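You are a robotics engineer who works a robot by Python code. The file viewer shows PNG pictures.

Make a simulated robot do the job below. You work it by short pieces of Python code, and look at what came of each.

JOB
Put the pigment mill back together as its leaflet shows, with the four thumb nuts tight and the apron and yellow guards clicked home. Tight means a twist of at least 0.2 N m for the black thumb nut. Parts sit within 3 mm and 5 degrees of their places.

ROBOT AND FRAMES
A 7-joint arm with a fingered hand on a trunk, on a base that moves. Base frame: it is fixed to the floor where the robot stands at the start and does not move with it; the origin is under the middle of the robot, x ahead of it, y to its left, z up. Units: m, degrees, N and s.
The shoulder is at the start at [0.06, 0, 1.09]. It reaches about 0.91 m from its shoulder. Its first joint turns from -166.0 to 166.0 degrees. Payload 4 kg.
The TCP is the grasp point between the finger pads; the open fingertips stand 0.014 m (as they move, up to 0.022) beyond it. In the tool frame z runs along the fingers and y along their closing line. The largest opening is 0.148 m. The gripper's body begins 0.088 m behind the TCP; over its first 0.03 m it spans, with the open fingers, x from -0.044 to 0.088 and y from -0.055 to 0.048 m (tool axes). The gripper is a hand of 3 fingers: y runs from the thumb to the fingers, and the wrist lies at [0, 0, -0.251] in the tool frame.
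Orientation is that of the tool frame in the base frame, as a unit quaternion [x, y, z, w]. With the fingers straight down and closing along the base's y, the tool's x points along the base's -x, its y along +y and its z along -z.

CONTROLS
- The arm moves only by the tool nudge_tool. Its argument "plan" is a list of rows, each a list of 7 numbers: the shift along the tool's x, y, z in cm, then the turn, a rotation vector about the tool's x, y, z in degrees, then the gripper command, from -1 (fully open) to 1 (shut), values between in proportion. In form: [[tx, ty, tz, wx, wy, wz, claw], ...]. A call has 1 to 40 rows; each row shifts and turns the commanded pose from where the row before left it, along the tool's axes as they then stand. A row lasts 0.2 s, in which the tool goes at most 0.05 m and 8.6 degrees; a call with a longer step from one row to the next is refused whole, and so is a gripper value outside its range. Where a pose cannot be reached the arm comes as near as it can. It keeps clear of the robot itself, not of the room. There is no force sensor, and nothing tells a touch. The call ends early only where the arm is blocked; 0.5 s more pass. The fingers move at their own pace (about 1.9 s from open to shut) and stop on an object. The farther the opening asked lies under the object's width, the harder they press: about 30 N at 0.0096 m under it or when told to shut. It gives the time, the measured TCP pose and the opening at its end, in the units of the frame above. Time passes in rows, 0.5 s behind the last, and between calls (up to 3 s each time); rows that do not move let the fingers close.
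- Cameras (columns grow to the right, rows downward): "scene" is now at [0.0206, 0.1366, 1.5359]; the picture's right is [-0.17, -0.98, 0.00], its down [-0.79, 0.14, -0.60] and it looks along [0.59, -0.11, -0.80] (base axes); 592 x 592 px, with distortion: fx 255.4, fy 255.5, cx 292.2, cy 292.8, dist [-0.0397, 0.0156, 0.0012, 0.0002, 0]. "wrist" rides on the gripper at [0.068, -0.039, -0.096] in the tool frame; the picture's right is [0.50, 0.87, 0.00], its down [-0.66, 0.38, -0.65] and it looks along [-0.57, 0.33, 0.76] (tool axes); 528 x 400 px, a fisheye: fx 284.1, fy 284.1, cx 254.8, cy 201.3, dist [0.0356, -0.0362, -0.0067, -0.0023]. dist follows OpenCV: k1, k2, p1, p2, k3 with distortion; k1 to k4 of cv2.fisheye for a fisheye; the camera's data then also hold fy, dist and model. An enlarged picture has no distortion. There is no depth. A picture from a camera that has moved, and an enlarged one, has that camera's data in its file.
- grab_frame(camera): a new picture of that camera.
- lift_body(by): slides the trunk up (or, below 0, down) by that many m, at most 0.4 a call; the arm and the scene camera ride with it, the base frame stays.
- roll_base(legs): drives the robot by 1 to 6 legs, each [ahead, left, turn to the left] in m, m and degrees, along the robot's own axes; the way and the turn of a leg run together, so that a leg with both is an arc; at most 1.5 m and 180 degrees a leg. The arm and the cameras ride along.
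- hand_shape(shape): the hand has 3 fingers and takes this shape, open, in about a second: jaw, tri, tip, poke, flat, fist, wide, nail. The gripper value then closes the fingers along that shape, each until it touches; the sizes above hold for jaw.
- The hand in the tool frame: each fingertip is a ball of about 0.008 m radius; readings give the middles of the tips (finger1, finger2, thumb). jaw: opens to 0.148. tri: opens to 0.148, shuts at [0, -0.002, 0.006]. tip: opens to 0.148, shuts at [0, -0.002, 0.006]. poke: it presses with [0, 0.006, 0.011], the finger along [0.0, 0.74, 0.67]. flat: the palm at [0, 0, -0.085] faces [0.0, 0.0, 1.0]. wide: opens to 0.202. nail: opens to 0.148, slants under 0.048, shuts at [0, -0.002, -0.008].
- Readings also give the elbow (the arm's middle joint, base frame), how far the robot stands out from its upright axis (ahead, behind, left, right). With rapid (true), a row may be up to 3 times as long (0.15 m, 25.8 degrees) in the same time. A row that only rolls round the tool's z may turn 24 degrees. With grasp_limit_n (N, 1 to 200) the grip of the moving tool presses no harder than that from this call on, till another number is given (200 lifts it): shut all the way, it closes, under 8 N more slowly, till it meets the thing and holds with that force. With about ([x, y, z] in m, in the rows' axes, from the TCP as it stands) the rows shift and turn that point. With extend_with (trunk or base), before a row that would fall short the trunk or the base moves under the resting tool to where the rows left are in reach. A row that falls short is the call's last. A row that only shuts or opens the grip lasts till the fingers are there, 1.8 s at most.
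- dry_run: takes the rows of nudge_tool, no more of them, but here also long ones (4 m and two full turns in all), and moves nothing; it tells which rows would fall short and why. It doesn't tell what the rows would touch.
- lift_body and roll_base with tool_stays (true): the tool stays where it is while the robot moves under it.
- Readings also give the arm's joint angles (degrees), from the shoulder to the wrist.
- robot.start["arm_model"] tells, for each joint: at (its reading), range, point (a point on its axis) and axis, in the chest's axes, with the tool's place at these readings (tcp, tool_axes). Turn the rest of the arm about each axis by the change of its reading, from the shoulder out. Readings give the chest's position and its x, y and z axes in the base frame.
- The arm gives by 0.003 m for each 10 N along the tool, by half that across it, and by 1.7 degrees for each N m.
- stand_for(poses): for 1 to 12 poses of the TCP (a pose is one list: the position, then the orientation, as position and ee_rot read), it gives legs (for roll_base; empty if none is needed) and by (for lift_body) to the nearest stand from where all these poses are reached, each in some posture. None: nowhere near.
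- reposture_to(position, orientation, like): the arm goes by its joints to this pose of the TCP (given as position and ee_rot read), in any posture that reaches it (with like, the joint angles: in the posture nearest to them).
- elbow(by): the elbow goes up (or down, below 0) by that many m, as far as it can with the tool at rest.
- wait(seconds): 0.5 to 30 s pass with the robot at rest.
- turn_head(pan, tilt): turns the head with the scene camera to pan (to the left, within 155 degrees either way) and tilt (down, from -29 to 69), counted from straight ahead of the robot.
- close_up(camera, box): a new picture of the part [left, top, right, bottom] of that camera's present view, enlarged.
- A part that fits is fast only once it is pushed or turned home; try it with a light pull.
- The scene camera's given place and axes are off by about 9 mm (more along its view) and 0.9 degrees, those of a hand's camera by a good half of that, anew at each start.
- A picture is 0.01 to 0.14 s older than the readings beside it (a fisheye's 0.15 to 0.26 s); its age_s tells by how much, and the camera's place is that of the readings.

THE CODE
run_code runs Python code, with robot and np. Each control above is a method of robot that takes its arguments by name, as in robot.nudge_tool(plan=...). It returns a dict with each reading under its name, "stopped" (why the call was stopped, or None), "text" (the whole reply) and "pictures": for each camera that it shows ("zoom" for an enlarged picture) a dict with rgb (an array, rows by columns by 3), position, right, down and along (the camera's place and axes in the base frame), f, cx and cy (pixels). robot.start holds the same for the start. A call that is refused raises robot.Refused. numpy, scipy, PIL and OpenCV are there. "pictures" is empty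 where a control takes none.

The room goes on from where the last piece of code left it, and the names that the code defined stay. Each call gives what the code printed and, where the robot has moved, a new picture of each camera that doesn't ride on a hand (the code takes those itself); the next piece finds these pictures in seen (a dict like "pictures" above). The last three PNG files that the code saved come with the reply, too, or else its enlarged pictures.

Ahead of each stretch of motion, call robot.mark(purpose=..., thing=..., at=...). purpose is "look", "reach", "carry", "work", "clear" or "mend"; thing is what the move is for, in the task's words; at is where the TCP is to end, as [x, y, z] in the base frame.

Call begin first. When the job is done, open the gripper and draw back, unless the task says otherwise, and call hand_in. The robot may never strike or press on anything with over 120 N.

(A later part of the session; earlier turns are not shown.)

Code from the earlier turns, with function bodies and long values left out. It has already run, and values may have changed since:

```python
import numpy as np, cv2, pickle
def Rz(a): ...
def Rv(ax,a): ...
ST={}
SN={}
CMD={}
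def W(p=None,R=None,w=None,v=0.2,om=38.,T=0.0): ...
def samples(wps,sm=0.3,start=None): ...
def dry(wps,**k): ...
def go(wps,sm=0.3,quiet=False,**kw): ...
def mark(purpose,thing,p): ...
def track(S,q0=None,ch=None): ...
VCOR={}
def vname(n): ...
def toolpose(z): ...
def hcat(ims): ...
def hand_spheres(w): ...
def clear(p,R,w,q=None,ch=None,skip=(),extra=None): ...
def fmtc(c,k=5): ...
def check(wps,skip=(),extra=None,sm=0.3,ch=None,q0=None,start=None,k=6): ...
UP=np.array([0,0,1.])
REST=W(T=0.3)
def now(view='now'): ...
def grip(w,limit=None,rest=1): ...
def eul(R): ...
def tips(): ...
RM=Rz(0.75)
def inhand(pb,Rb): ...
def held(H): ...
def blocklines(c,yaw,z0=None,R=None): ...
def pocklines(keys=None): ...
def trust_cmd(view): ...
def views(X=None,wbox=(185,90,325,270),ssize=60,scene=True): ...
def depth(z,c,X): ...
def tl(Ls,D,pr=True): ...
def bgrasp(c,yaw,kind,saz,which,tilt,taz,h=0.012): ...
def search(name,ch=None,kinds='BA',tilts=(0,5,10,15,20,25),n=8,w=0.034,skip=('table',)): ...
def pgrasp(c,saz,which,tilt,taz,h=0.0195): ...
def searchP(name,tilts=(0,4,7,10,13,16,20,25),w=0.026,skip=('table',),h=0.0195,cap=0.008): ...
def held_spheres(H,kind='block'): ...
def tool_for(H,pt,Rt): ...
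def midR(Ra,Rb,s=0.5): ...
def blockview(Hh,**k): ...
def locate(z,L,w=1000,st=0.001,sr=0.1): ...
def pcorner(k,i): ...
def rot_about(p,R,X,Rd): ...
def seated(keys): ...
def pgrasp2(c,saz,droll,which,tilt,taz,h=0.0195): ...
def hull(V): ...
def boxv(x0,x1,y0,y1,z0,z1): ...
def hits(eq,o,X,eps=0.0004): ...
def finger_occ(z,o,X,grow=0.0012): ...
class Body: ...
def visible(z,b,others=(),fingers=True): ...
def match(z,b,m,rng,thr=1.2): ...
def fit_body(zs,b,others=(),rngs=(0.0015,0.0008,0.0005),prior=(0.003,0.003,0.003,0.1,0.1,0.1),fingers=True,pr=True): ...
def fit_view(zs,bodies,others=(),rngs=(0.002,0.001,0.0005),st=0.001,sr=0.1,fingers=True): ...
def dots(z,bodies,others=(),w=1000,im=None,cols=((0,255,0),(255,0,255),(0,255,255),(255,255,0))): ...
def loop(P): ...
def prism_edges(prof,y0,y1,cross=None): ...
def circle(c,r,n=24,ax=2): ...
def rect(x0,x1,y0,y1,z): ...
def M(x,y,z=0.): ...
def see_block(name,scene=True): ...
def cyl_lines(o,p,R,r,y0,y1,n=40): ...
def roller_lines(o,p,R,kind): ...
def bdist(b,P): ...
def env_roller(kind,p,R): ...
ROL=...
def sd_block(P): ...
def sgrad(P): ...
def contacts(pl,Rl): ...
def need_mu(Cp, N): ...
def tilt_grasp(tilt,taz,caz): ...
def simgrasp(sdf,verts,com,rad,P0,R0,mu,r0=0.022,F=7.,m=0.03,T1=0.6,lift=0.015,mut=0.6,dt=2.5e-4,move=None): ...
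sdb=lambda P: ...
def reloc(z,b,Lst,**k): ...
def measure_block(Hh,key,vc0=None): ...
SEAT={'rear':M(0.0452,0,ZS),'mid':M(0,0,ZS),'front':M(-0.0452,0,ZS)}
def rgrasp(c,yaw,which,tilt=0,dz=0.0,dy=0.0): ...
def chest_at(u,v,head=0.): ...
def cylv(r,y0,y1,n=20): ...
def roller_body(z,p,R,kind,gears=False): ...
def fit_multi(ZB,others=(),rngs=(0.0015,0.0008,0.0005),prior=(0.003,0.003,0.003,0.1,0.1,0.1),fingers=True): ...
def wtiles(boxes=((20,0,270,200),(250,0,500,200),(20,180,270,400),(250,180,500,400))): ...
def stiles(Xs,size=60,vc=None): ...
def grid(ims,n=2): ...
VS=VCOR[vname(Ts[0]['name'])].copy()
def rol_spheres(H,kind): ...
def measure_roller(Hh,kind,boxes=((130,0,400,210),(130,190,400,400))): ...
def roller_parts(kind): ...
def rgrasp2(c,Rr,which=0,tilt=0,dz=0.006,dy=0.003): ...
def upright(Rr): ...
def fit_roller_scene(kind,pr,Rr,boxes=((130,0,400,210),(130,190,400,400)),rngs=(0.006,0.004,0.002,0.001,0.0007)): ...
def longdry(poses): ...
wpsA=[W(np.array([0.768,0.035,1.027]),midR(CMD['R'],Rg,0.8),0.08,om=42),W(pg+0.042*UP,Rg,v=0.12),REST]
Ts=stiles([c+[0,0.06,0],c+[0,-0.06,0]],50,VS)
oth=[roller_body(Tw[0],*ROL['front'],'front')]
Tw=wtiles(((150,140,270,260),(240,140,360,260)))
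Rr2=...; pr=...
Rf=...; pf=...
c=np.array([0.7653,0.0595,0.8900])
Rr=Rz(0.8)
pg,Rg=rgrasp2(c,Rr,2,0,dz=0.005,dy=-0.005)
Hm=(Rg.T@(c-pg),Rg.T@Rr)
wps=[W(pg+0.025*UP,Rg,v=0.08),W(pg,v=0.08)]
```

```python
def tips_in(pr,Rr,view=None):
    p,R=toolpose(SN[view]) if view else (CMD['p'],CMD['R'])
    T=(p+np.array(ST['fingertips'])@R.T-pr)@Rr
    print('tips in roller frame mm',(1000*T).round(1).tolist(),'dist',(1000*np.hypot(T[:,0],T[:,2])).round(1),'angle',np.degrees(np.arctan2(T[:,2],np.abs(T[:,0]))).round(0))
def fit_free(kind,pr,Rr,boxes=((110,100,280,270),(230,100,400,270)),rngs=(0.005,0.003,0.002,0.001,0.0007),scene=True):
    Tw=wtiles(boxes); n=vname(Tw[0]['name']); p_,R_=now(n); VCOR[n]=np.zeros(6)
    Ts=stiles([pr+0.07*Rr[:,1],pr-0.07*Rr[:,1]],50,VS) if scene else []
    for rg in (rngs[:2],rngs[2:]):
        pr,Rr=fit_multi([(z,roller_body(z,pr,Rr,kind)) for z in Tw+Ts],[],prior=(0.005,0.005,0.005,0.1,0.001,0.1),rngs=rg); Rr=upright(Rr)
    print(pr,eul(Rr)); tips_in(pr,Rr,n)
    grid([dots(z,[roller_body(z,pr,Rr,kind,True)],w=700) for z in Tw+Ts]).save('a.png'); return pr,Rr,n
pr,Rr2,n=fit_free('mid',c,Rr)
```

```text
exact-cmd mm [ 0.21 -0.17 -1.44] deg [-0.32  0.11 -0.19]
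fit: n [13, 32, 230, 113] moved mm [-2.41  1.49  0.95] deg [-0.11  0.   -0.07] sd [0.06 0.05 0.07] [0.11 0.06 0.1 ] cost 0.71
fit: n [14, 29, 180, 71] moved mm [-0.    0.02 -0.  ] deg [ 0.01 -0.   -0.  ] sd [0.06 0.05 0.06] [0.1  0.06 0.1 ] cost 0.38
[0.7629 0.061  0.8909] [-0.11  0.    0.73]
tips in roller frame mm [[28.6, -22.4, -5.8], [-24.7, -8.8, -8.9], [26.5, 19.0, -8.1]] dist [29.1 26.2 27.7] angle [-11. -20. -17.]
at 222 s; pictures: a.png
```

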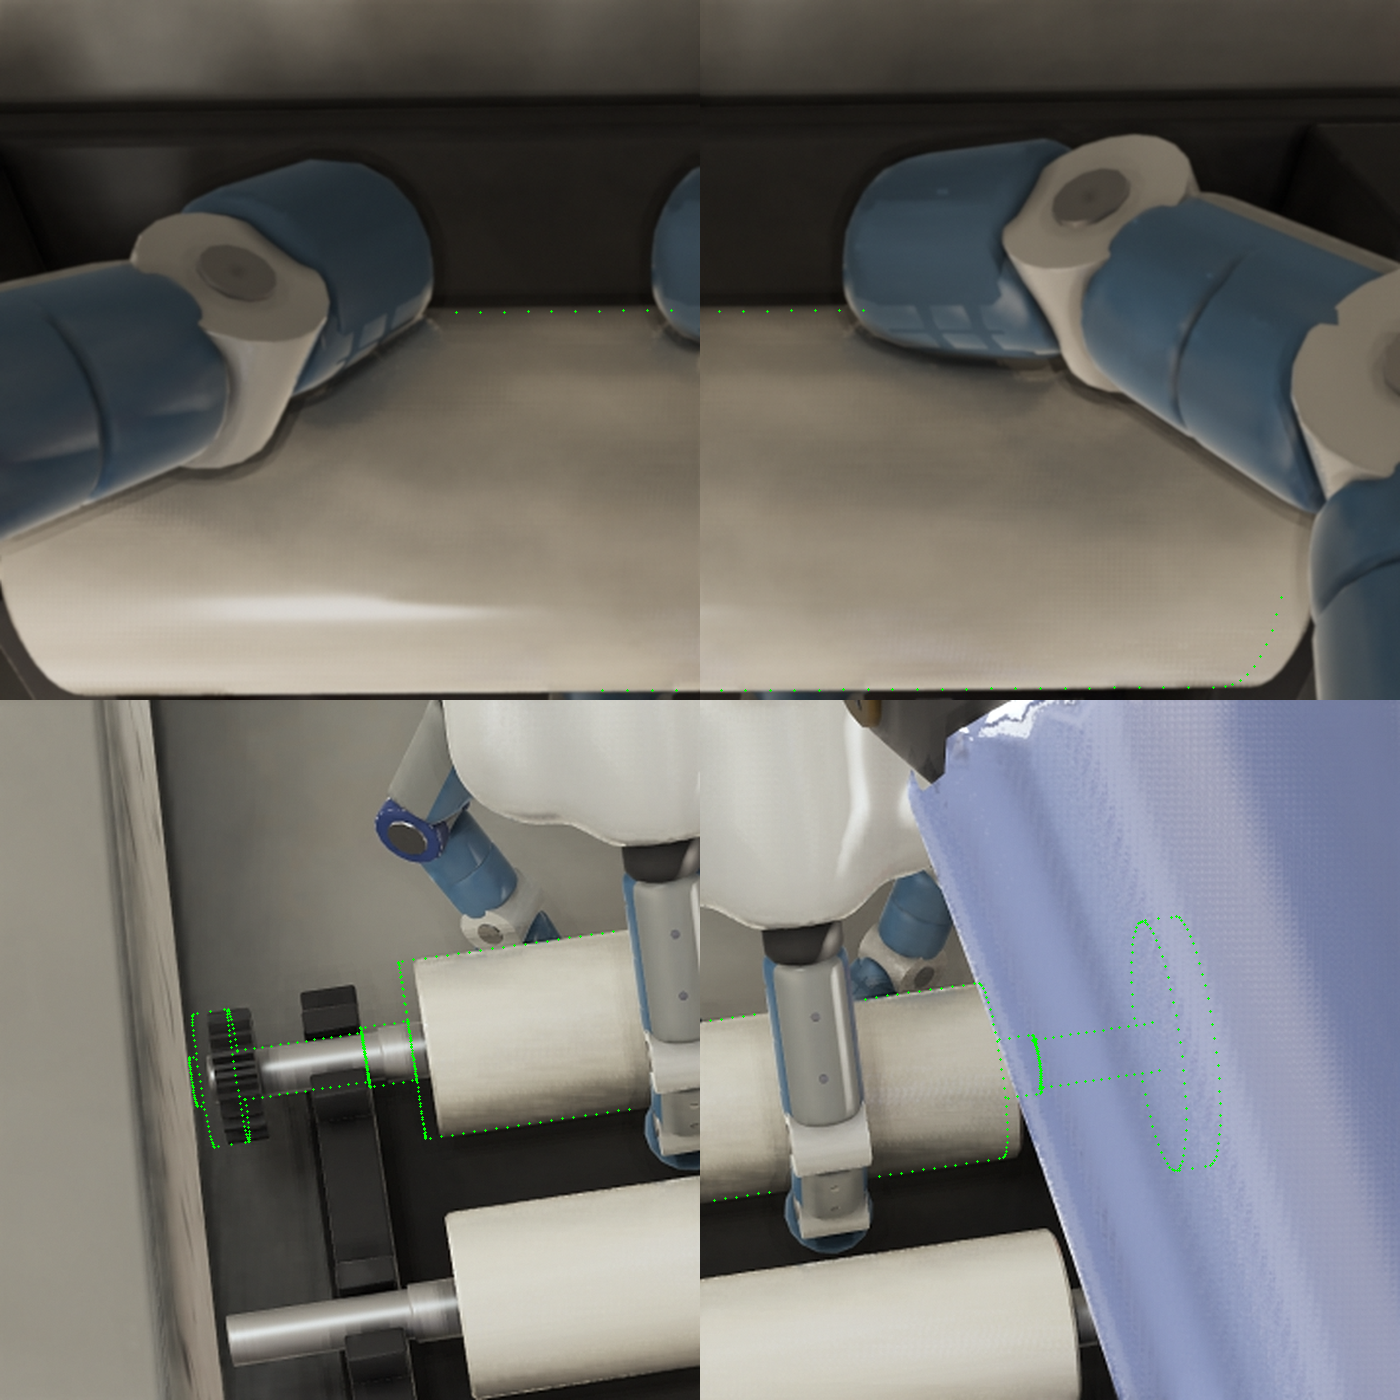

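```python
Rt=RM@Rv([0,1,0],-52); pp,Rp=tool_for(Hm,SEAT['mid'],Rt)
mark('carry','middle roller',pp)
pl=CMD['p']+0.045*UP
go([W(CMD['p']+0.015*UP,v=0.05),W(pl,v=0.1),REST],quiet=True); print(ST['fingertips'],ST['width'])
pr,Rr2,n=fit_free('mid',pr+[0,-0.004,0.045],Rr2)
```

```text
err mm [-0.4124 -0.3819  0.1   ] deg [-0.3223  0.1196 -0.0189]
[[0.0264, 0.0118, 0.0048], [-0.0319, 0.0197, 0.0073], [-0.0002, -0.0296, 0.0046]] 0.0485
exact-cmd mm [ 0.08 -0.63  0.7 ] deg [-0.34  0.06  0.07]
fit: n [29, 33, 150, 119] moved mm [ 1.59 -0.67 -0.85] deg [ 2.55 -0.    0.2 ] sd [0.09 0.06 0.08] [0.11 0.06 0.13] cost 1.2
fit: n [16, 22, 91, 62] moved mm [ 0.31 -0.17 -0.22] deg [-0.39 -0.   -0.39] sd [0.07 0.05 0.06] [0.1  0.06 0.1 ] cost 0.58
[0.7648 0.0562 0.9349] [2.04 0.   0.54]
tips in roller frame mm [[26.9, -25.8, -3.9], [-27.6, -3.9, -7.3], [24.3, 23.3, -5.8]] dist [27.2 28.6 25. ] angle [ -8. -15. -13.]
at 224 s; pictures: scene, a.png
```

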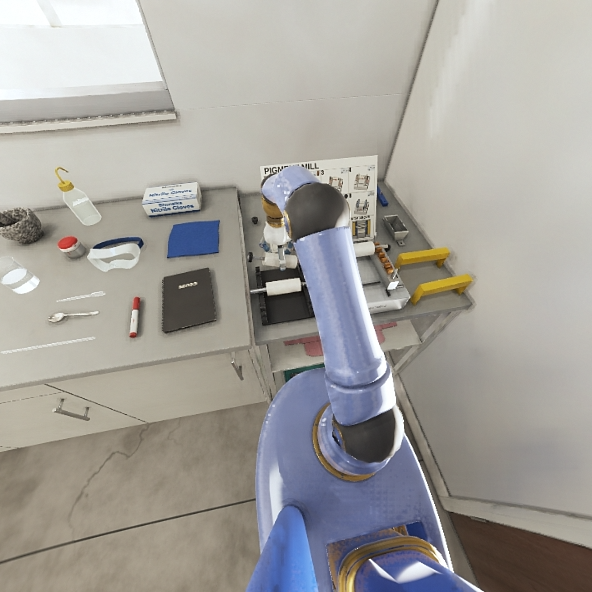

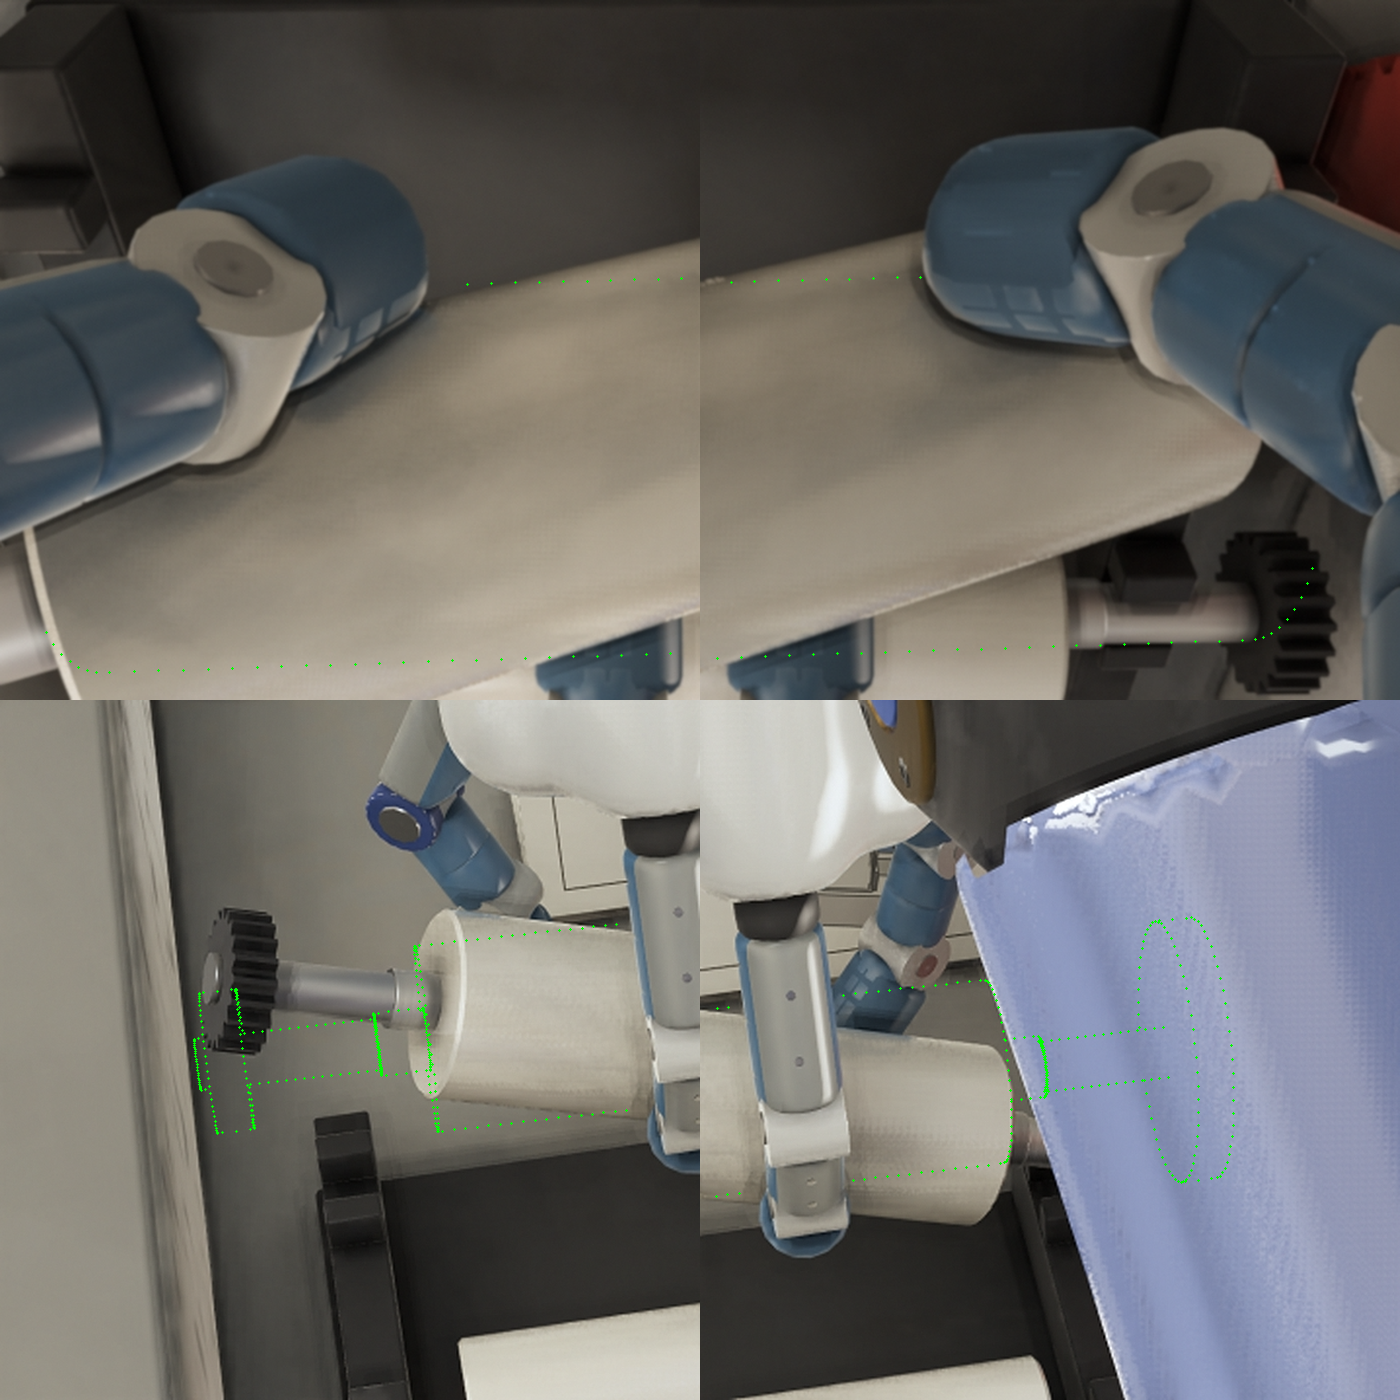

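```python
best=None
Tw=wtiles(((60,60,280,300),(230,60,450,300))); n=vname(Tw[0]['name']); VCOR[n]=np.zeros(6)
Ts=stiles([pr+0.07*Rr2[:,1],pr-0.07*Rr2[:,1]],50,VS)
p2=pr+np.array([0,-0.003,-0.001]); R2=Rv([1,0,0],20)@Rz(2)
for rg in ((0.008,0.005),(0.003,0.002),(0.001,0.0007)):
    p2,R2=fit_multi([(z,roller_body(z,p2,R2,'mid')) for z in Tw+Ts],[],prior=(0.005,0.005,0.005,0.1,0.001,0.1),rngs=rg); R2=upright(R2)
print(p2,eul(R2)); tips_in(p2,R2,n); print([p2+y*R2[:,1] for y in (-0.1,-0.0752,0.0752)])
grid([dots(z,[roller_body(z,p2,R2,'mid',True)],w=800) for z in Tw+Ts]).save('a.png')
```

```text
exact-cmd mm [ 0.08 -0.63  0.7 ] deg [-0.34  0.06  0.07]
fit: n [54, 40, 286, 132] moved mm [-1.35  3.34 -2.31] deg [ 1.07 -0.   -0.26] sd [0.05 0.05 0.04] [0.06 0.06 0.08] cost 0.69
fit: n [54, 41, 286, 130] moved mm [ 0.2   0.2  -0.16] deg [ 0.47 -0.    0.5 ] sd [0.05 0.04 0.05] [0.07 0.06 0.08] cost 0.62
fit: n [55, 29, 276, 124] moved mm [ 0.03 -0.03 -0.1 ] deg [ 0.01 -0.    0.08] sd [0.04 0.03 0.04] [0.06 0.06 0.07] cost 0.47
[0.7637 0.0567 0.9313] [21.53  0.    2.47]
tips in roller frame mm [[27.2, -25.6, 8.7], [-26.6, -4.4, -2.4], [26.2, 20.1, -9.4]] dist [28.5 26.7 27.8] angle [ 18.  -5. -20.]
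[array([ 0.7677, -0.0363,  0.8946]), array([ 0.7667, -0.0132,  0.9037]), array([0.7606, 0.1266, 0.9589])]
at 224 s; pictures: a.png
```

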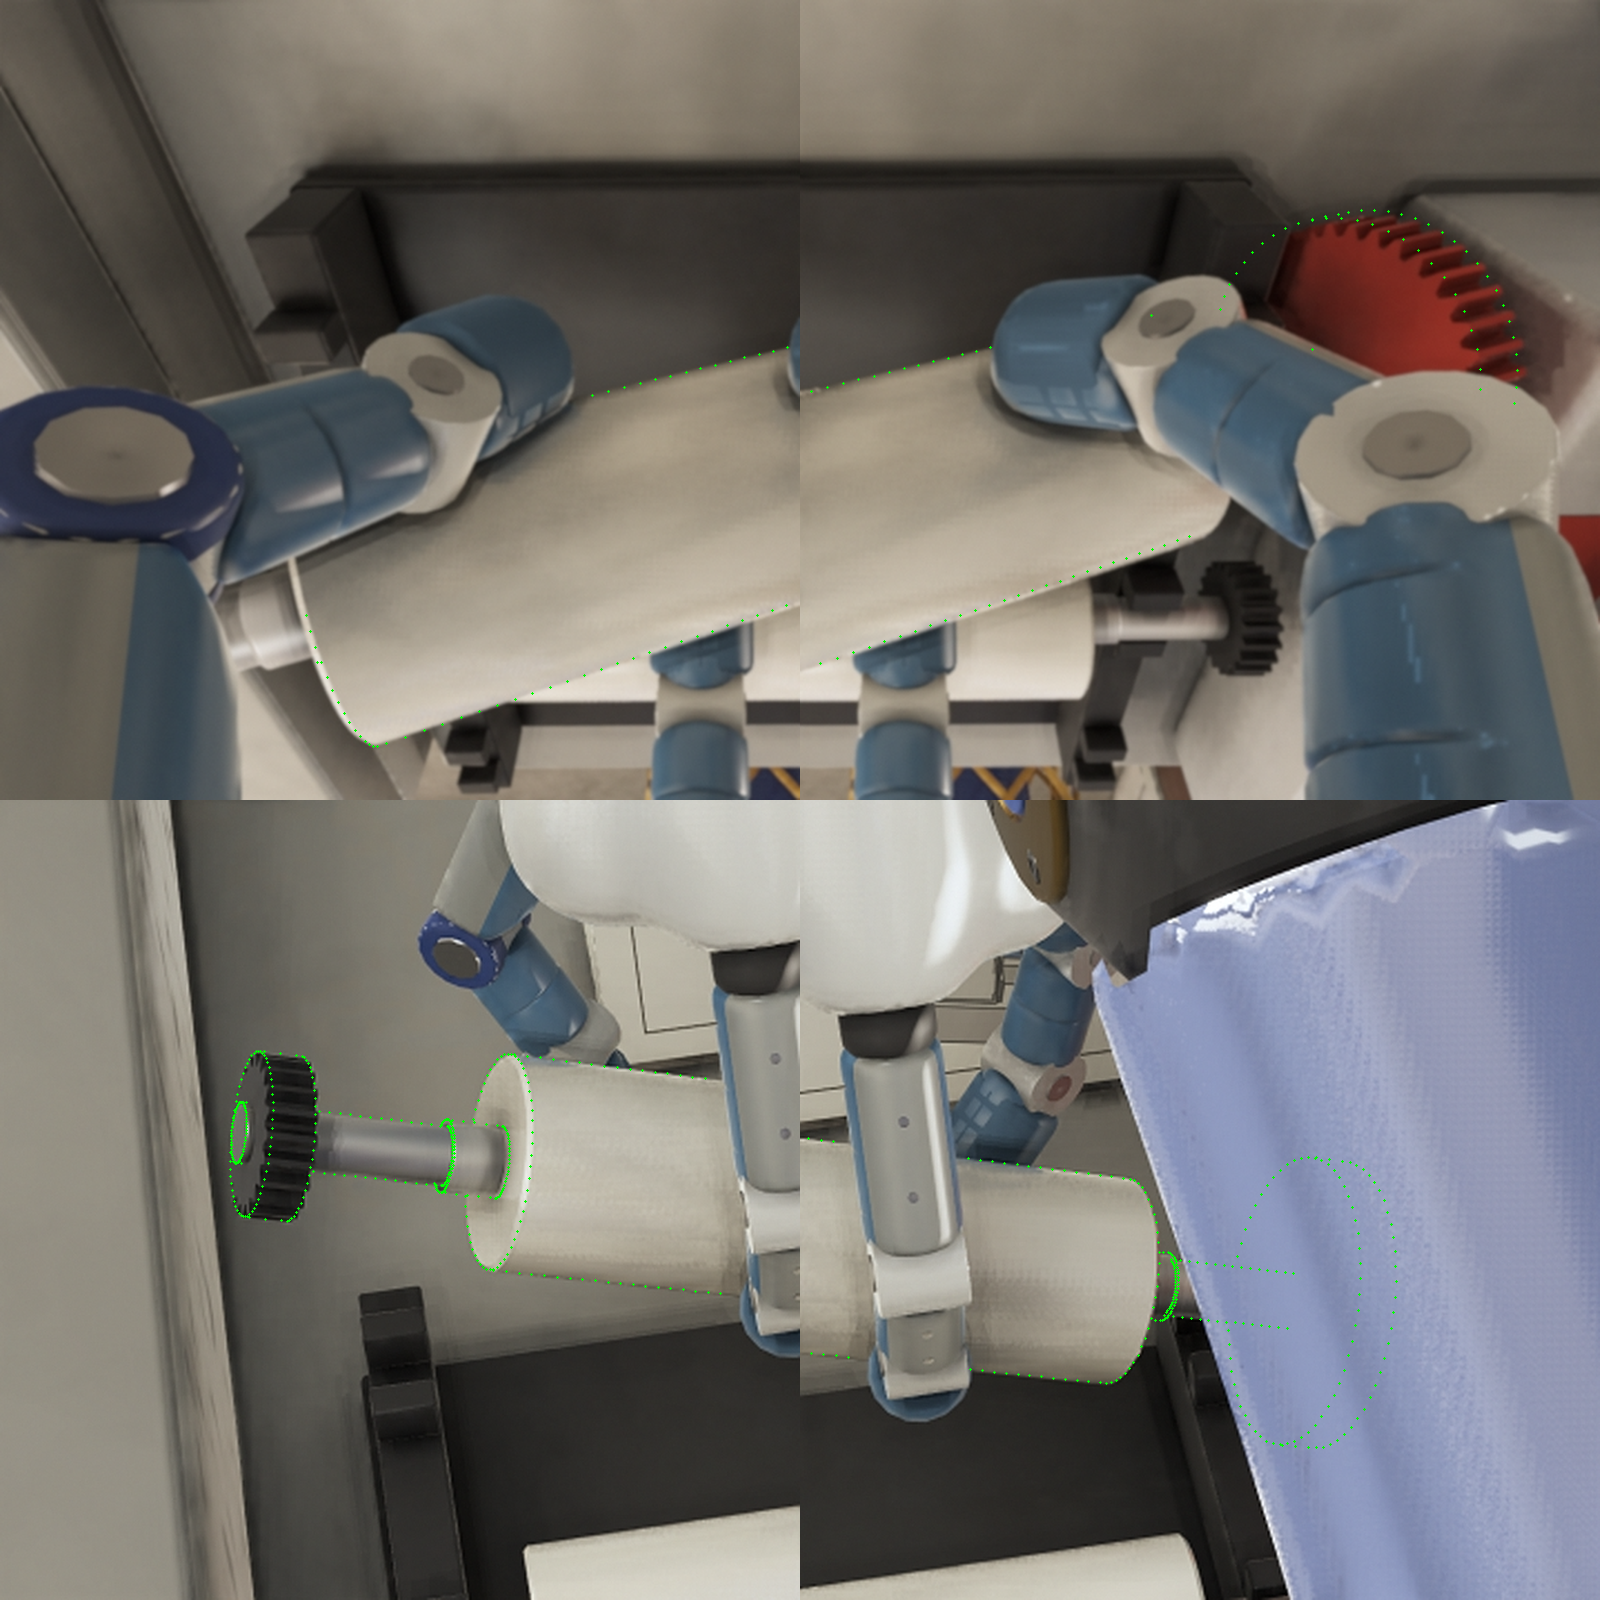

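```python
pb=pg+np.array([0.001,0.0,0.003])
mark('mend','middle roller',pb)
go([W(pb,v=0.04),REST],quiet=True); print(ST['fingertips'],ST['width'])
pr,Rr2,n=fit_free('mid',np.array([0.7645,0.057,0.892]),Rz(0.8),boxes=((60,60,280,300),(230,60,450,300)),rngs=(0.007,0.004,0.002,0.001,0.0007))
```

```text
err mm [ 0.5492 -0.2707  1.4   ] deg [-0.175   0.1871 -0.2453]
[[0.0284, 0.0148, 0.0057], [-0.0323, 0.0198, 0.0074], [0.0002, -0.0334, 0.0053]] 0.0511
exact-cmd mm [0.19 0.18 0.92] deg [-0.2   0.16 -0.17]
fit: n [48, 45, 286, 137] moved mm [ 0.9   3.44 -2.36] deg [-0.08 -0.   -0.02] sd [0.04 0.03 0.04] [0.06 0.06 0.06] cost 0.43
fit: n [49, 37, 277, 131] moved mm [ 0.02 -0.03 -0.01] deg [-0.01 -0.    0.01] sd [0.04 0.03 0.04] [0.06 0.06 0.06] cost 0.37
[0.7654 0.0604 0.8896] [-0.08  0.    0.79]
tips in roller frame mm [[27.4, -32.8, -2.4], [-27.6, -6.7, -4.0], [27.2, 23.0, -2.1]] dist [27.5 27.9 27.3] angle [-5. -8. -4.]
at 226 s; pictures: scene, a.png
```

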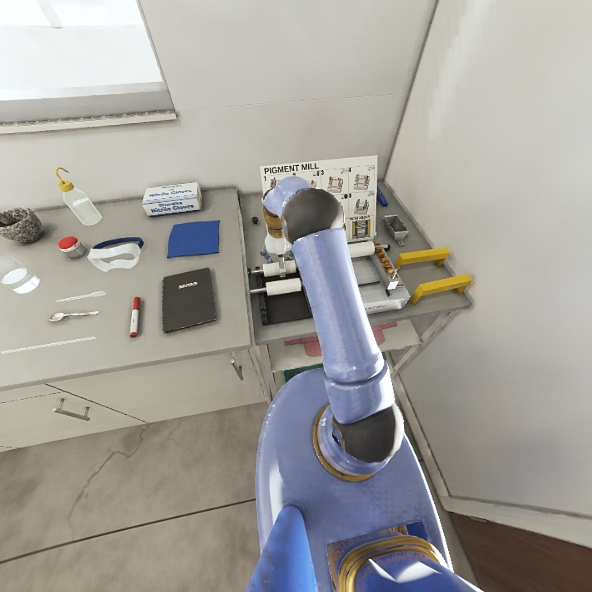

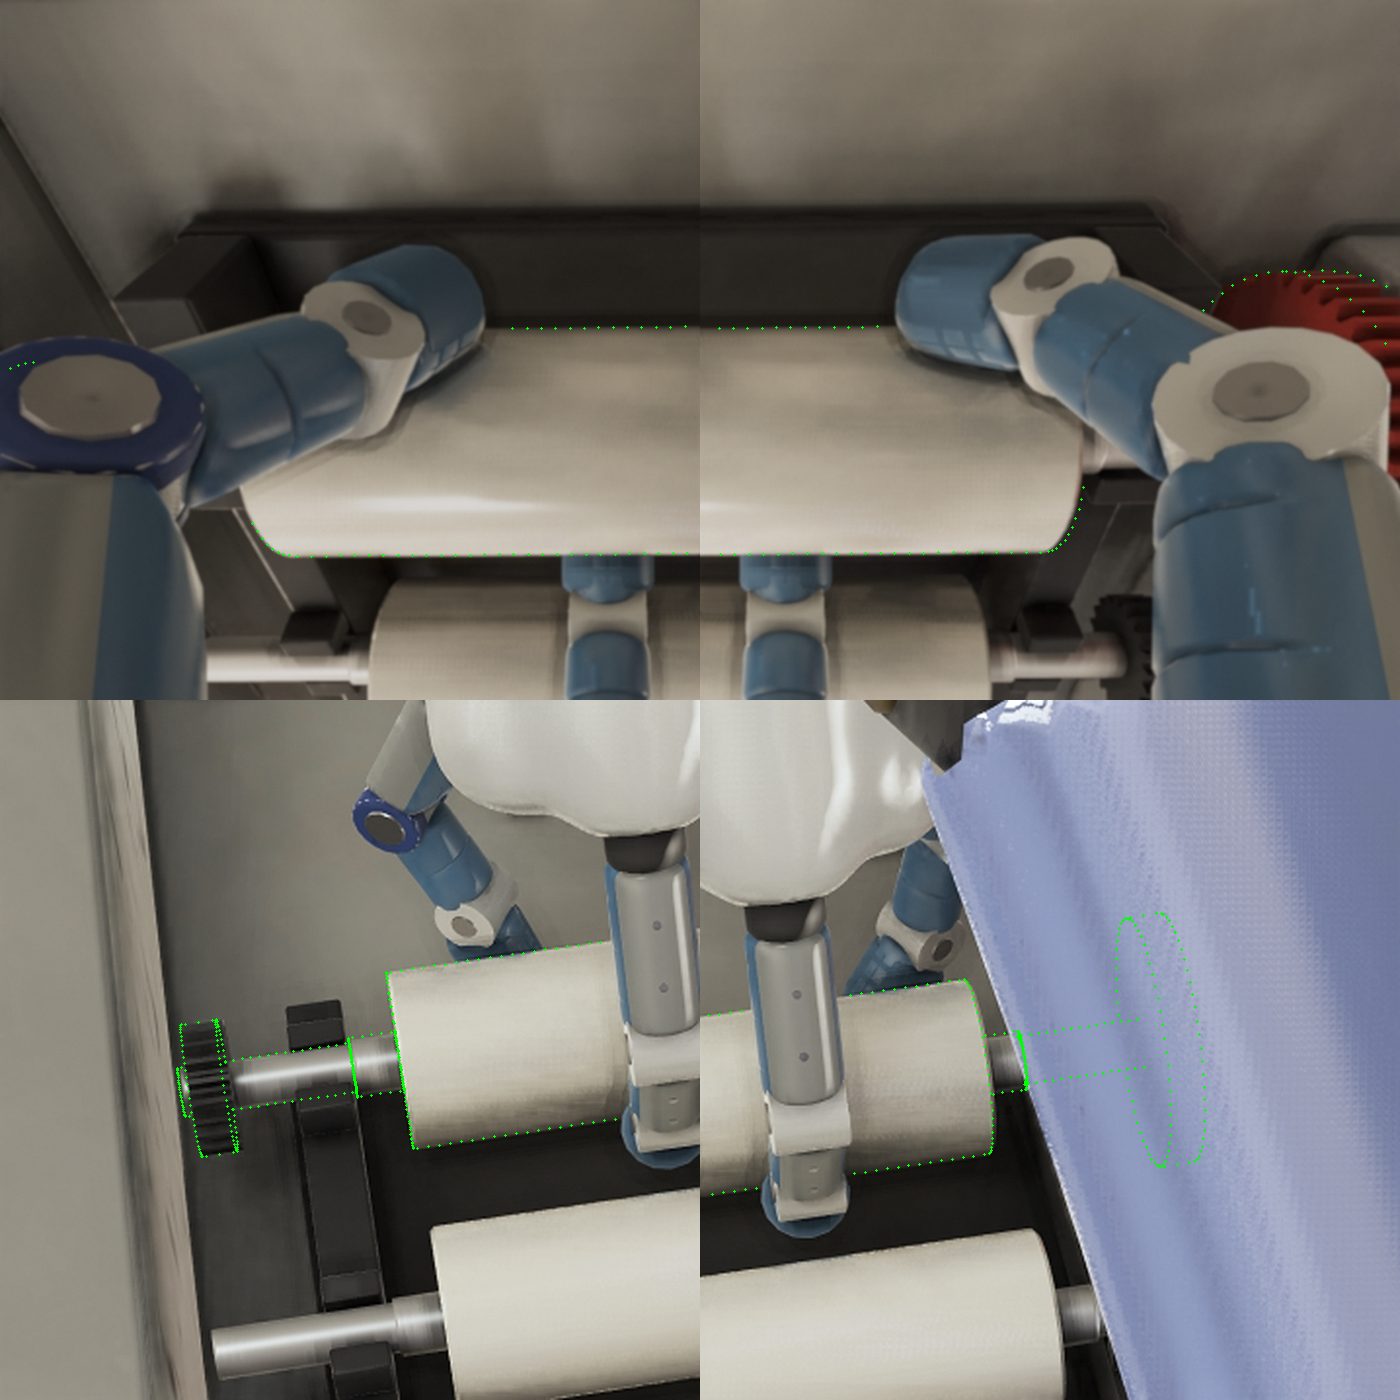

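```python
c=np.array([0.7654,0.0604,0.8896]); ROL['mid']=(c,Rr); env_roller('mid',c,Rr)
pg2=c+Rr@np.array([0.020,-0.010,0]); pg2[2]=0.8882
wps=[W(CMD['p']+[0.001,0,0],w=0.07,T=0.4),W(pg2,Rg,0.088,T=0.5)]
check(wps)
mark('mend','middle roller',pg2)
go(wps,quiet=True); print(ST['fingertips'])
r=grip(0.0,limit=45,rest=1); print(ST['fingertips'])
```

```text
6 rows; ik err 0.0 mm q end [-10.  48.  -5.  76.   4.  56. 124.] | rol_mid0 -8(f2@0), rol_mid1 7(f2@0), rol_front0 14(f2@3), rack-1 14(f1@4), rack1 24(th@3), table 24(f1@6)
err mm [-1.0172  0.3357 -1.8   ] deg [-0.3622  0.0121 -0.0189]
[[0.0445, 0.0259, 0.0066], [-0.0447, 0.0266, 0.0059], [0.0002, -0.0509, 0.006]]
t 231.4 width 0.0172 r [0.0091 0.0497 0.0072] z [0.0065 0.0059 0.008 ] None
[[0.0083, 0.0037, 0.0065], [-0.0431, 0.0247, 0.0059], [0.0001, -0.0072, 0.008]]
at 231 s; pictures: scene
```

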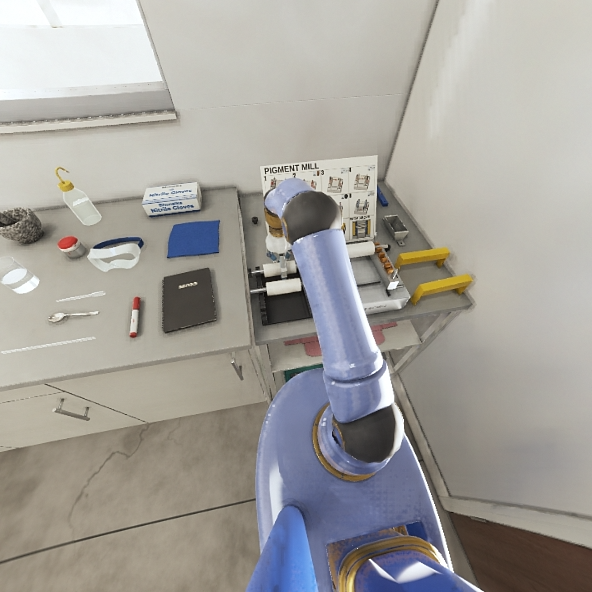

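```python
pr,Rr2,n=fit_free('mid',c-[0.002,0,0],Rz(0.8),boxes=((60,60,280,300),(230,60,450,300)),rngs=(0.005,0.003,0.002,0.001,0.0007))
```

```text
exact-cmd mm [ 0.16 -0.2  -0.53] deg [-0.25  0.12 -0.09]
fit: n [32, 22, 288, 135] moved mm [ 0.2  -0.31  0.47] deg [-0.15 -0.   -0.1 ] sd [0.05 0.03 0.04] [0.06 0.06 0.06] cost 0.47
fit: n [29, 21, 273, 110] moved mm [ 0.02 -0.11  0.01] deg [-0.05  0.   -0.  ] sd [0.05 0.03 0.04] [0.06 0.06 0.06] cost 0.41
[0.7636 0.06   0.8901] [-0.2   0.    0.69]
tips in roller frame mm [[27.3, -17.1, -8.9], [-27.7, -9.6, -8.2], [25.6, -3.6, -10.5]] dist [28.7 28.9 27.7] angle [-18. -17. -22.]
at 231 s; pictures: a.png
```

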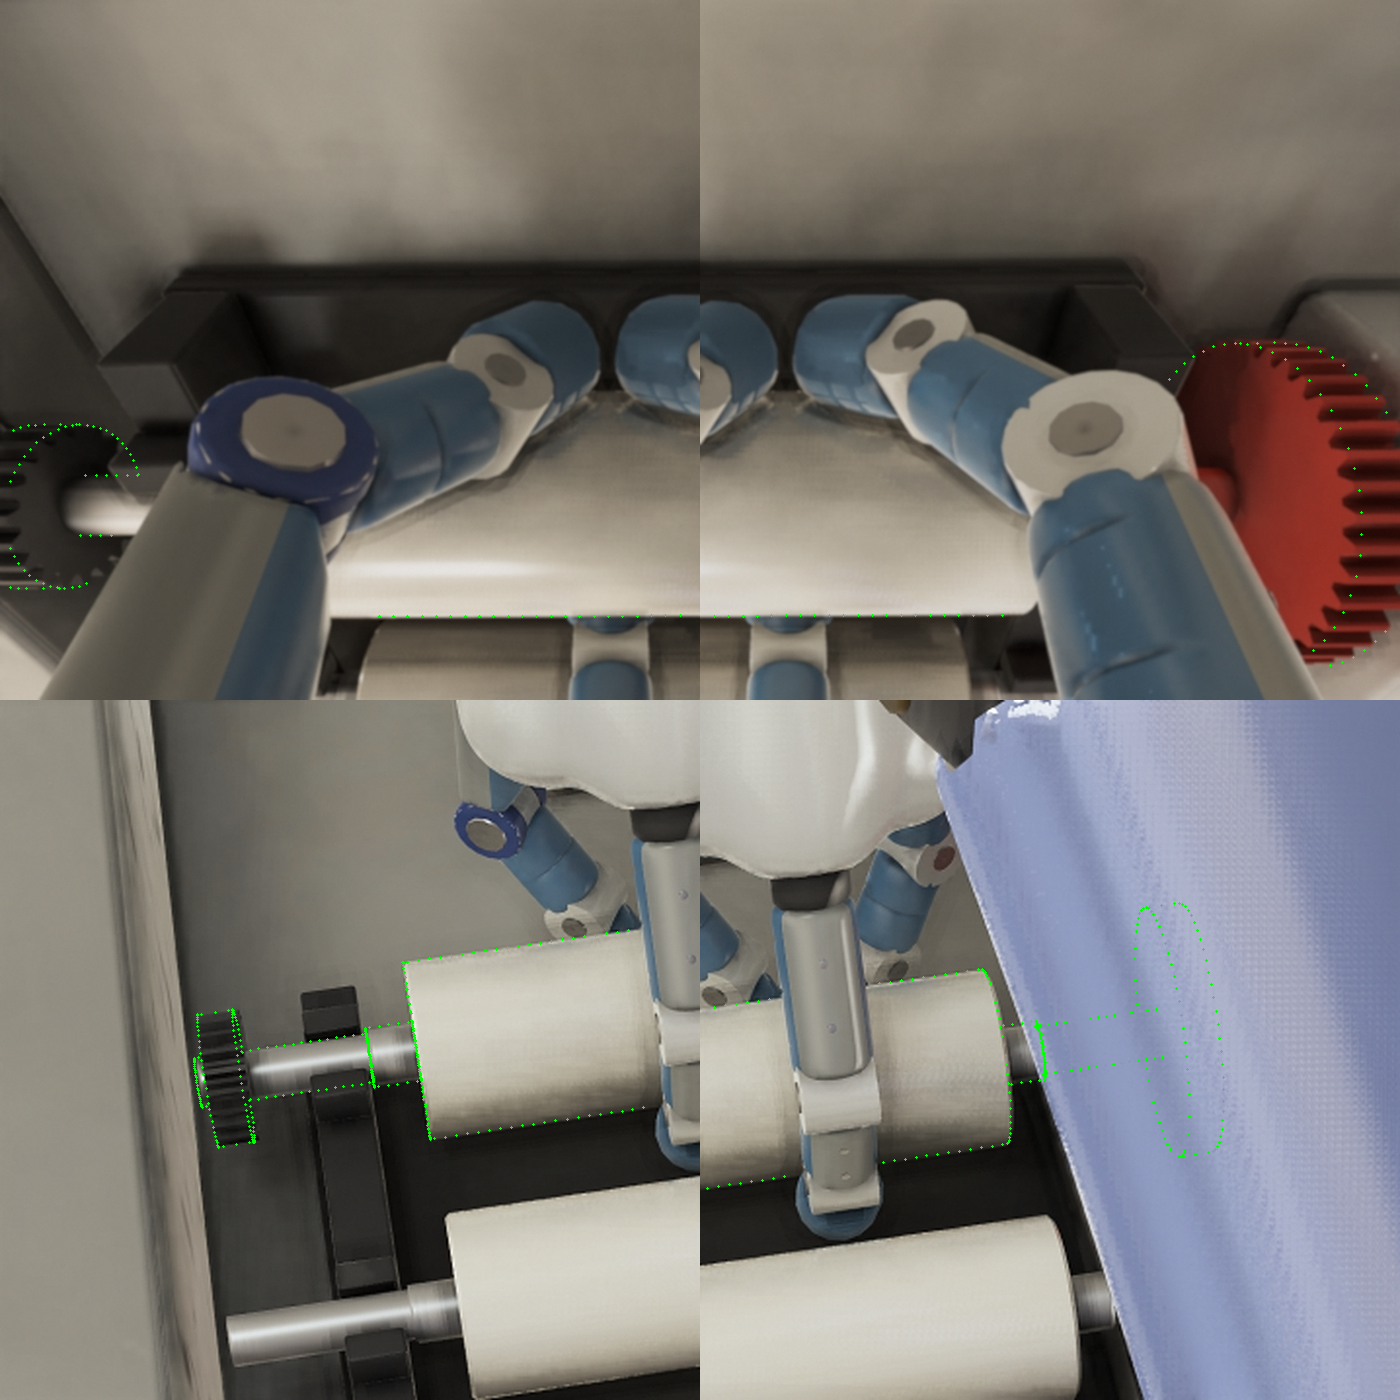

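```python
mark('carry','middle roller',pp)
pl=CMD['p']+0.02*UP
go([W(pl,v=0.04),REST],quiet=True); print(ST['fingertips'],ST['width'])
pr,Rr2,n=fit_free('mid',pr+[0,0,0.019],Rr2,boxes=((60,60,280,300),(230,60,450,300)),rngs=(0.007,0.004,0.002,0.001,0.0007))
```

```text
err mm [-0.0954  0.3523 -1.    ] deg [-0.2946 -0.1352 -0.0189]
[[0.0055, 0.0025, 0.0053], [-0.04, 0.0236, 0.0063], [0.0001, -0.005, 0.0049]] 0.0184
exact-cmd mm [ 1.19 -0.7   0.36] deg [-0.31 -0.04  0.  ]
fit: n [31, 21, 288, 136] moved mm [-0.61 -0.97  3.39] deg [ 0.3  -0.    0.09] sd [0.05 0.04 0.04] [0.07 0.06 0.07] cost 0.65
fit: n [30, 21, 283, 84] moved mm [-0.01 -0.33  0.03] deg [0.13 0.   0.18] sd [0.05 0.03 0.04] [0.07 0.06 0.07] cost 0.32
[0.763  0.0587 0.9125] [0.23 0.   0.97]
tips in roller frame mm [[27.1, -14.1, -9.2], [-22.9, -9.5, -10.2], [26.2, -4.9, -8.8]] dist [28.6 25.  27.6] angle [-19. -24. -19.]
at 233 s; pictures: scene, a.png
```

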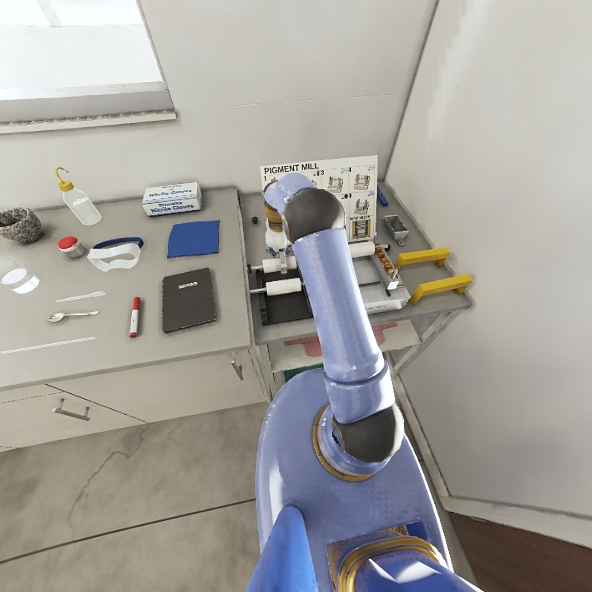

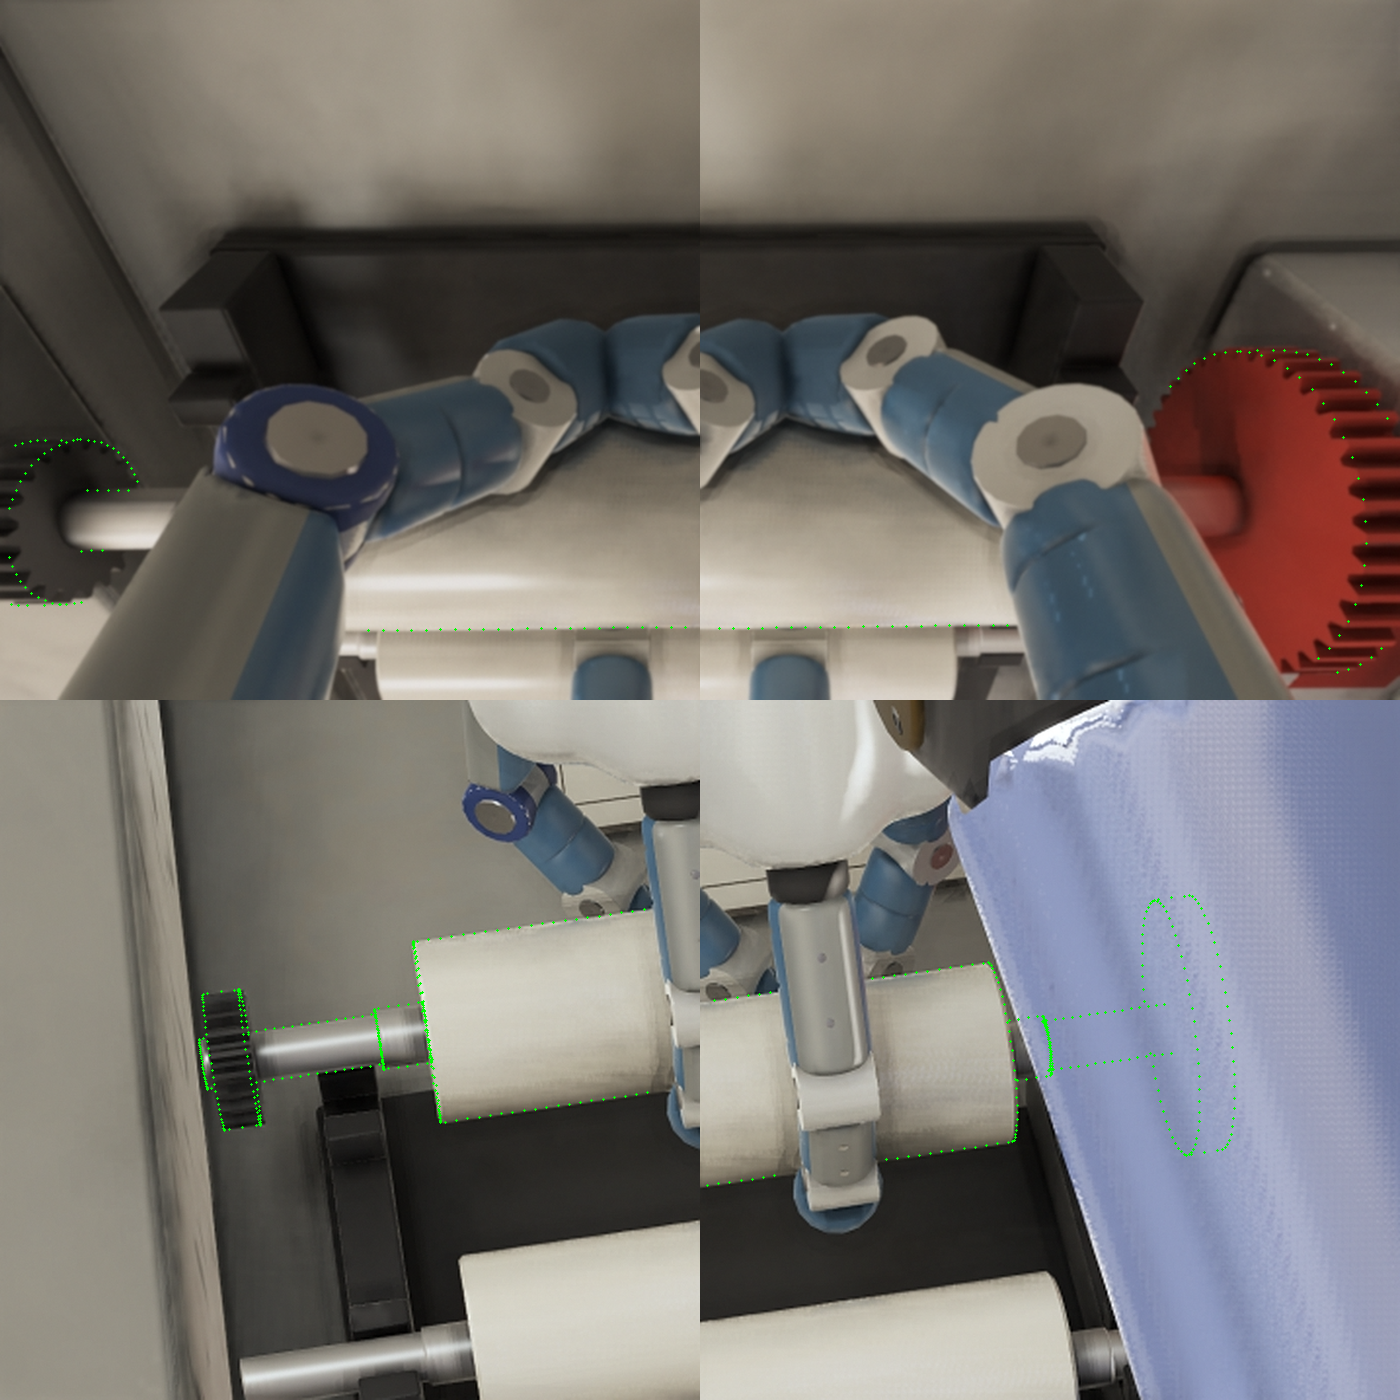

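```python
_hs=hand_spheres
def hand_spheres(w):
    if np.ndim(w)==0 and (w>1e-6 or FR is None): return _hs(w)
    rr=FR if np.ndim(w)==0 else w; S=[];N=[]
    for nm,r in zip(('f1','f2','th'),rr):
        a,b=_hs(2*(r-0.008)); m=[i for i,x in enumerate(b) if x==nm]; S+=list(a[m]); N+=[nm]*len(m)
    m=[i for i,x in enumerate(b) if x not in('f1','f2','th')]; return np.array(S+list(a[m])),N+[b[i] for i in m]
def setFR():
    global FR
    T=np.array(ST['fingertips']); FR=tuple(np.hypot(T[:,0],T[:,1]))
setFR()
pt_,Rt_=toolpose(SN[n]); Hm=(Rt_.T@(pr-pt_),Rt_.T@Rr2); print(Hm)
env_roller('mid',None,None)
for tilt in (52,55,58,61):
  for h in (0,0.003):
    Rt=RM@Rv([0,1,0],-tilt); p,R=tool_for(Hm,SEAT['mid']+h*UP,Rt)
    S=samples([W(CMD['p']+0.13*UP),W(p+0.06*UP,R),W(p)]); T=track(S); q,e=T[-1]
    print(tilt,h,'q',q.round(0),round(e,4),fmtc(clear(p,R,0,q),5)); print('      open',fmtc(clear(p,R,0.092,q),6))
```

```text
(array([-0.0249,  0.004 , -0.004 ]), array([[ 0.8646, -0.5024,  0.0052],
       [-0.5024, -0.8646,  0.0079],
       [ 0.0006, -0.0094, -1.    ]]))
52 0 q [ 45.  18.  14. 132. 124.  27. -32.] 0.0 rol_rear0 -4(th), rol_rear1 11(th), mill 14(f2), blkR2 36(f1), blkR1 38(f1)
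      open rol_rear0 4(th), mill 8(f2), rol_rear1 19(th), blkR1 22(f1), blkR2 30(f1), blkL1 32(th)
52 0.003 q [ 44.  18.  12. 132. 123.  27. -31.] 0.0 rol_rear0 -2(th), rol_rear1 13(th), mill 17(f2), blkR2 37(f1), blkR1 40(f1)
      open rol_rear0 7(th), mill 11(f2), rol_rear1 22(th), blkR1 25(f1), blkR2 32(f1), studR1 34(f1)
55 0 q [ 46.  19.  14. 134. 129.  31. -38.] 0.0 rol_rear0 -3(th), rol_rear1 12(th), mill 13(f2), studR3 36(palm), blkR2 36(f1)
      open rol_rear0 7(th), mill 7(f2), rol_rear1 22(th), blkR1 24(f1), blkR2 31(f1), blkL1 34(th)
55 0.003 q [ 45.  18.  12. 134. 128.  31. -36.] 0.0 rol_rear0 -1(th), rol_rear1 14(th), mill 16(f2), studR3 38(palm), blkR2 38(f1)
      open rol_rear0 10(th), mill 10(f2), rol_rear1 25(th), blkR1 27(f1), blkR2 33(f1), studR1 36(f1)
58 0 q [ 47.  20.  14. 135. 132.  36. -43.] 0.0 rol_rear0 -1(th), mill 13(f2), rol_rear1 14(th), studR3 34(palm), blkR2 36(f1)
      open mill 7(f2), rol_rear0 9(th), rol_rear1 24(th), blkR1 26(f1), blkR2 31(f1), studR3 34(palm)
58 0.003 q [ 46.  19.  13. 135. 132.  36. -41.] 0.0 rol_rear0 1(th), rol_rear1 16(th), mill 16(f2), studR3 35(palm), blkR2 38(f1)
      open mill 10(f2), rol_rear0 12(th), rol_rear1 27(th), blkR1 28(f1), blkR2 34(f1), studR3 35(palm)
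61 0 q [ 49.  21.  14. 137. 135.  40. -47.] 0.0 rol_rear0 0(th), mill 13(f2), rol_rear1 15(th), studR3 31(palm), blkR2 37(f1)
      open mill 6(f2), rol_rear0 11(th), rol_rear1 26(th), blkR1 27(f1), studR3 31(palm), blkR2 32(f1)
61 0.003 q [ 47.  21.  13. 137. 134.  40. -45.] 0.0 rol_rear0 2(th), mill 16(f2), rol_rear1 17(th), studR3 33(palm), blkR2 39(f1)
      open mill 9(f2), rol_rear0 14(th), rol_rear1 29(th), blkR1 30(f1), studR3 33(palm), blkR2 34(f1)
at 233 s; pictures: none, as the robot has not moved
```

```python
def RW(Hh,c,tilt,R0=None,**k):
    p,R=tool_for(Hh,np.array(c),(RM if R0 is None else R0)@Rv([0,1,0],-tilt)); return W(p,R,**k)
TILT=58
wps=[RW(Hm,[0.757,0.058,0.975],8,v=0.15,om=25),RW(Hm,[0.715,0.03,1.045],25,v=0.15,om=25),RW(Hm,[0.688,-0.175,1.04],52,v=0.16,om=25),RW(Hm,SEAT['mid']+0.03*UP,TILT,v=0.08,om=25),REST]
check(wps,extra=rol_spheres(Hm,'mid'),k=8); dry(wps)
```

```text
18 rows; ik err 0.0 mm q end [ 32.  15.  -3. 135. 124.  36. -30.] | rol_rear2 6(held@17), rol_rear0 11(held@17), rack-1 11(held@0), railR 12(held@17), blkR2 12(held@15), rack1 13(held@0), mill 15(held@1), rol_rear1 16(held@17)
18 rows: every row is in reach
fingertips at the last pose, as now bent (base frame): [[0.736, -0.058, 1.013], [0.71, -0.059, 0.971], [0.733, -0.049, 1.013]]
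at 233 s; pictures: scene
```

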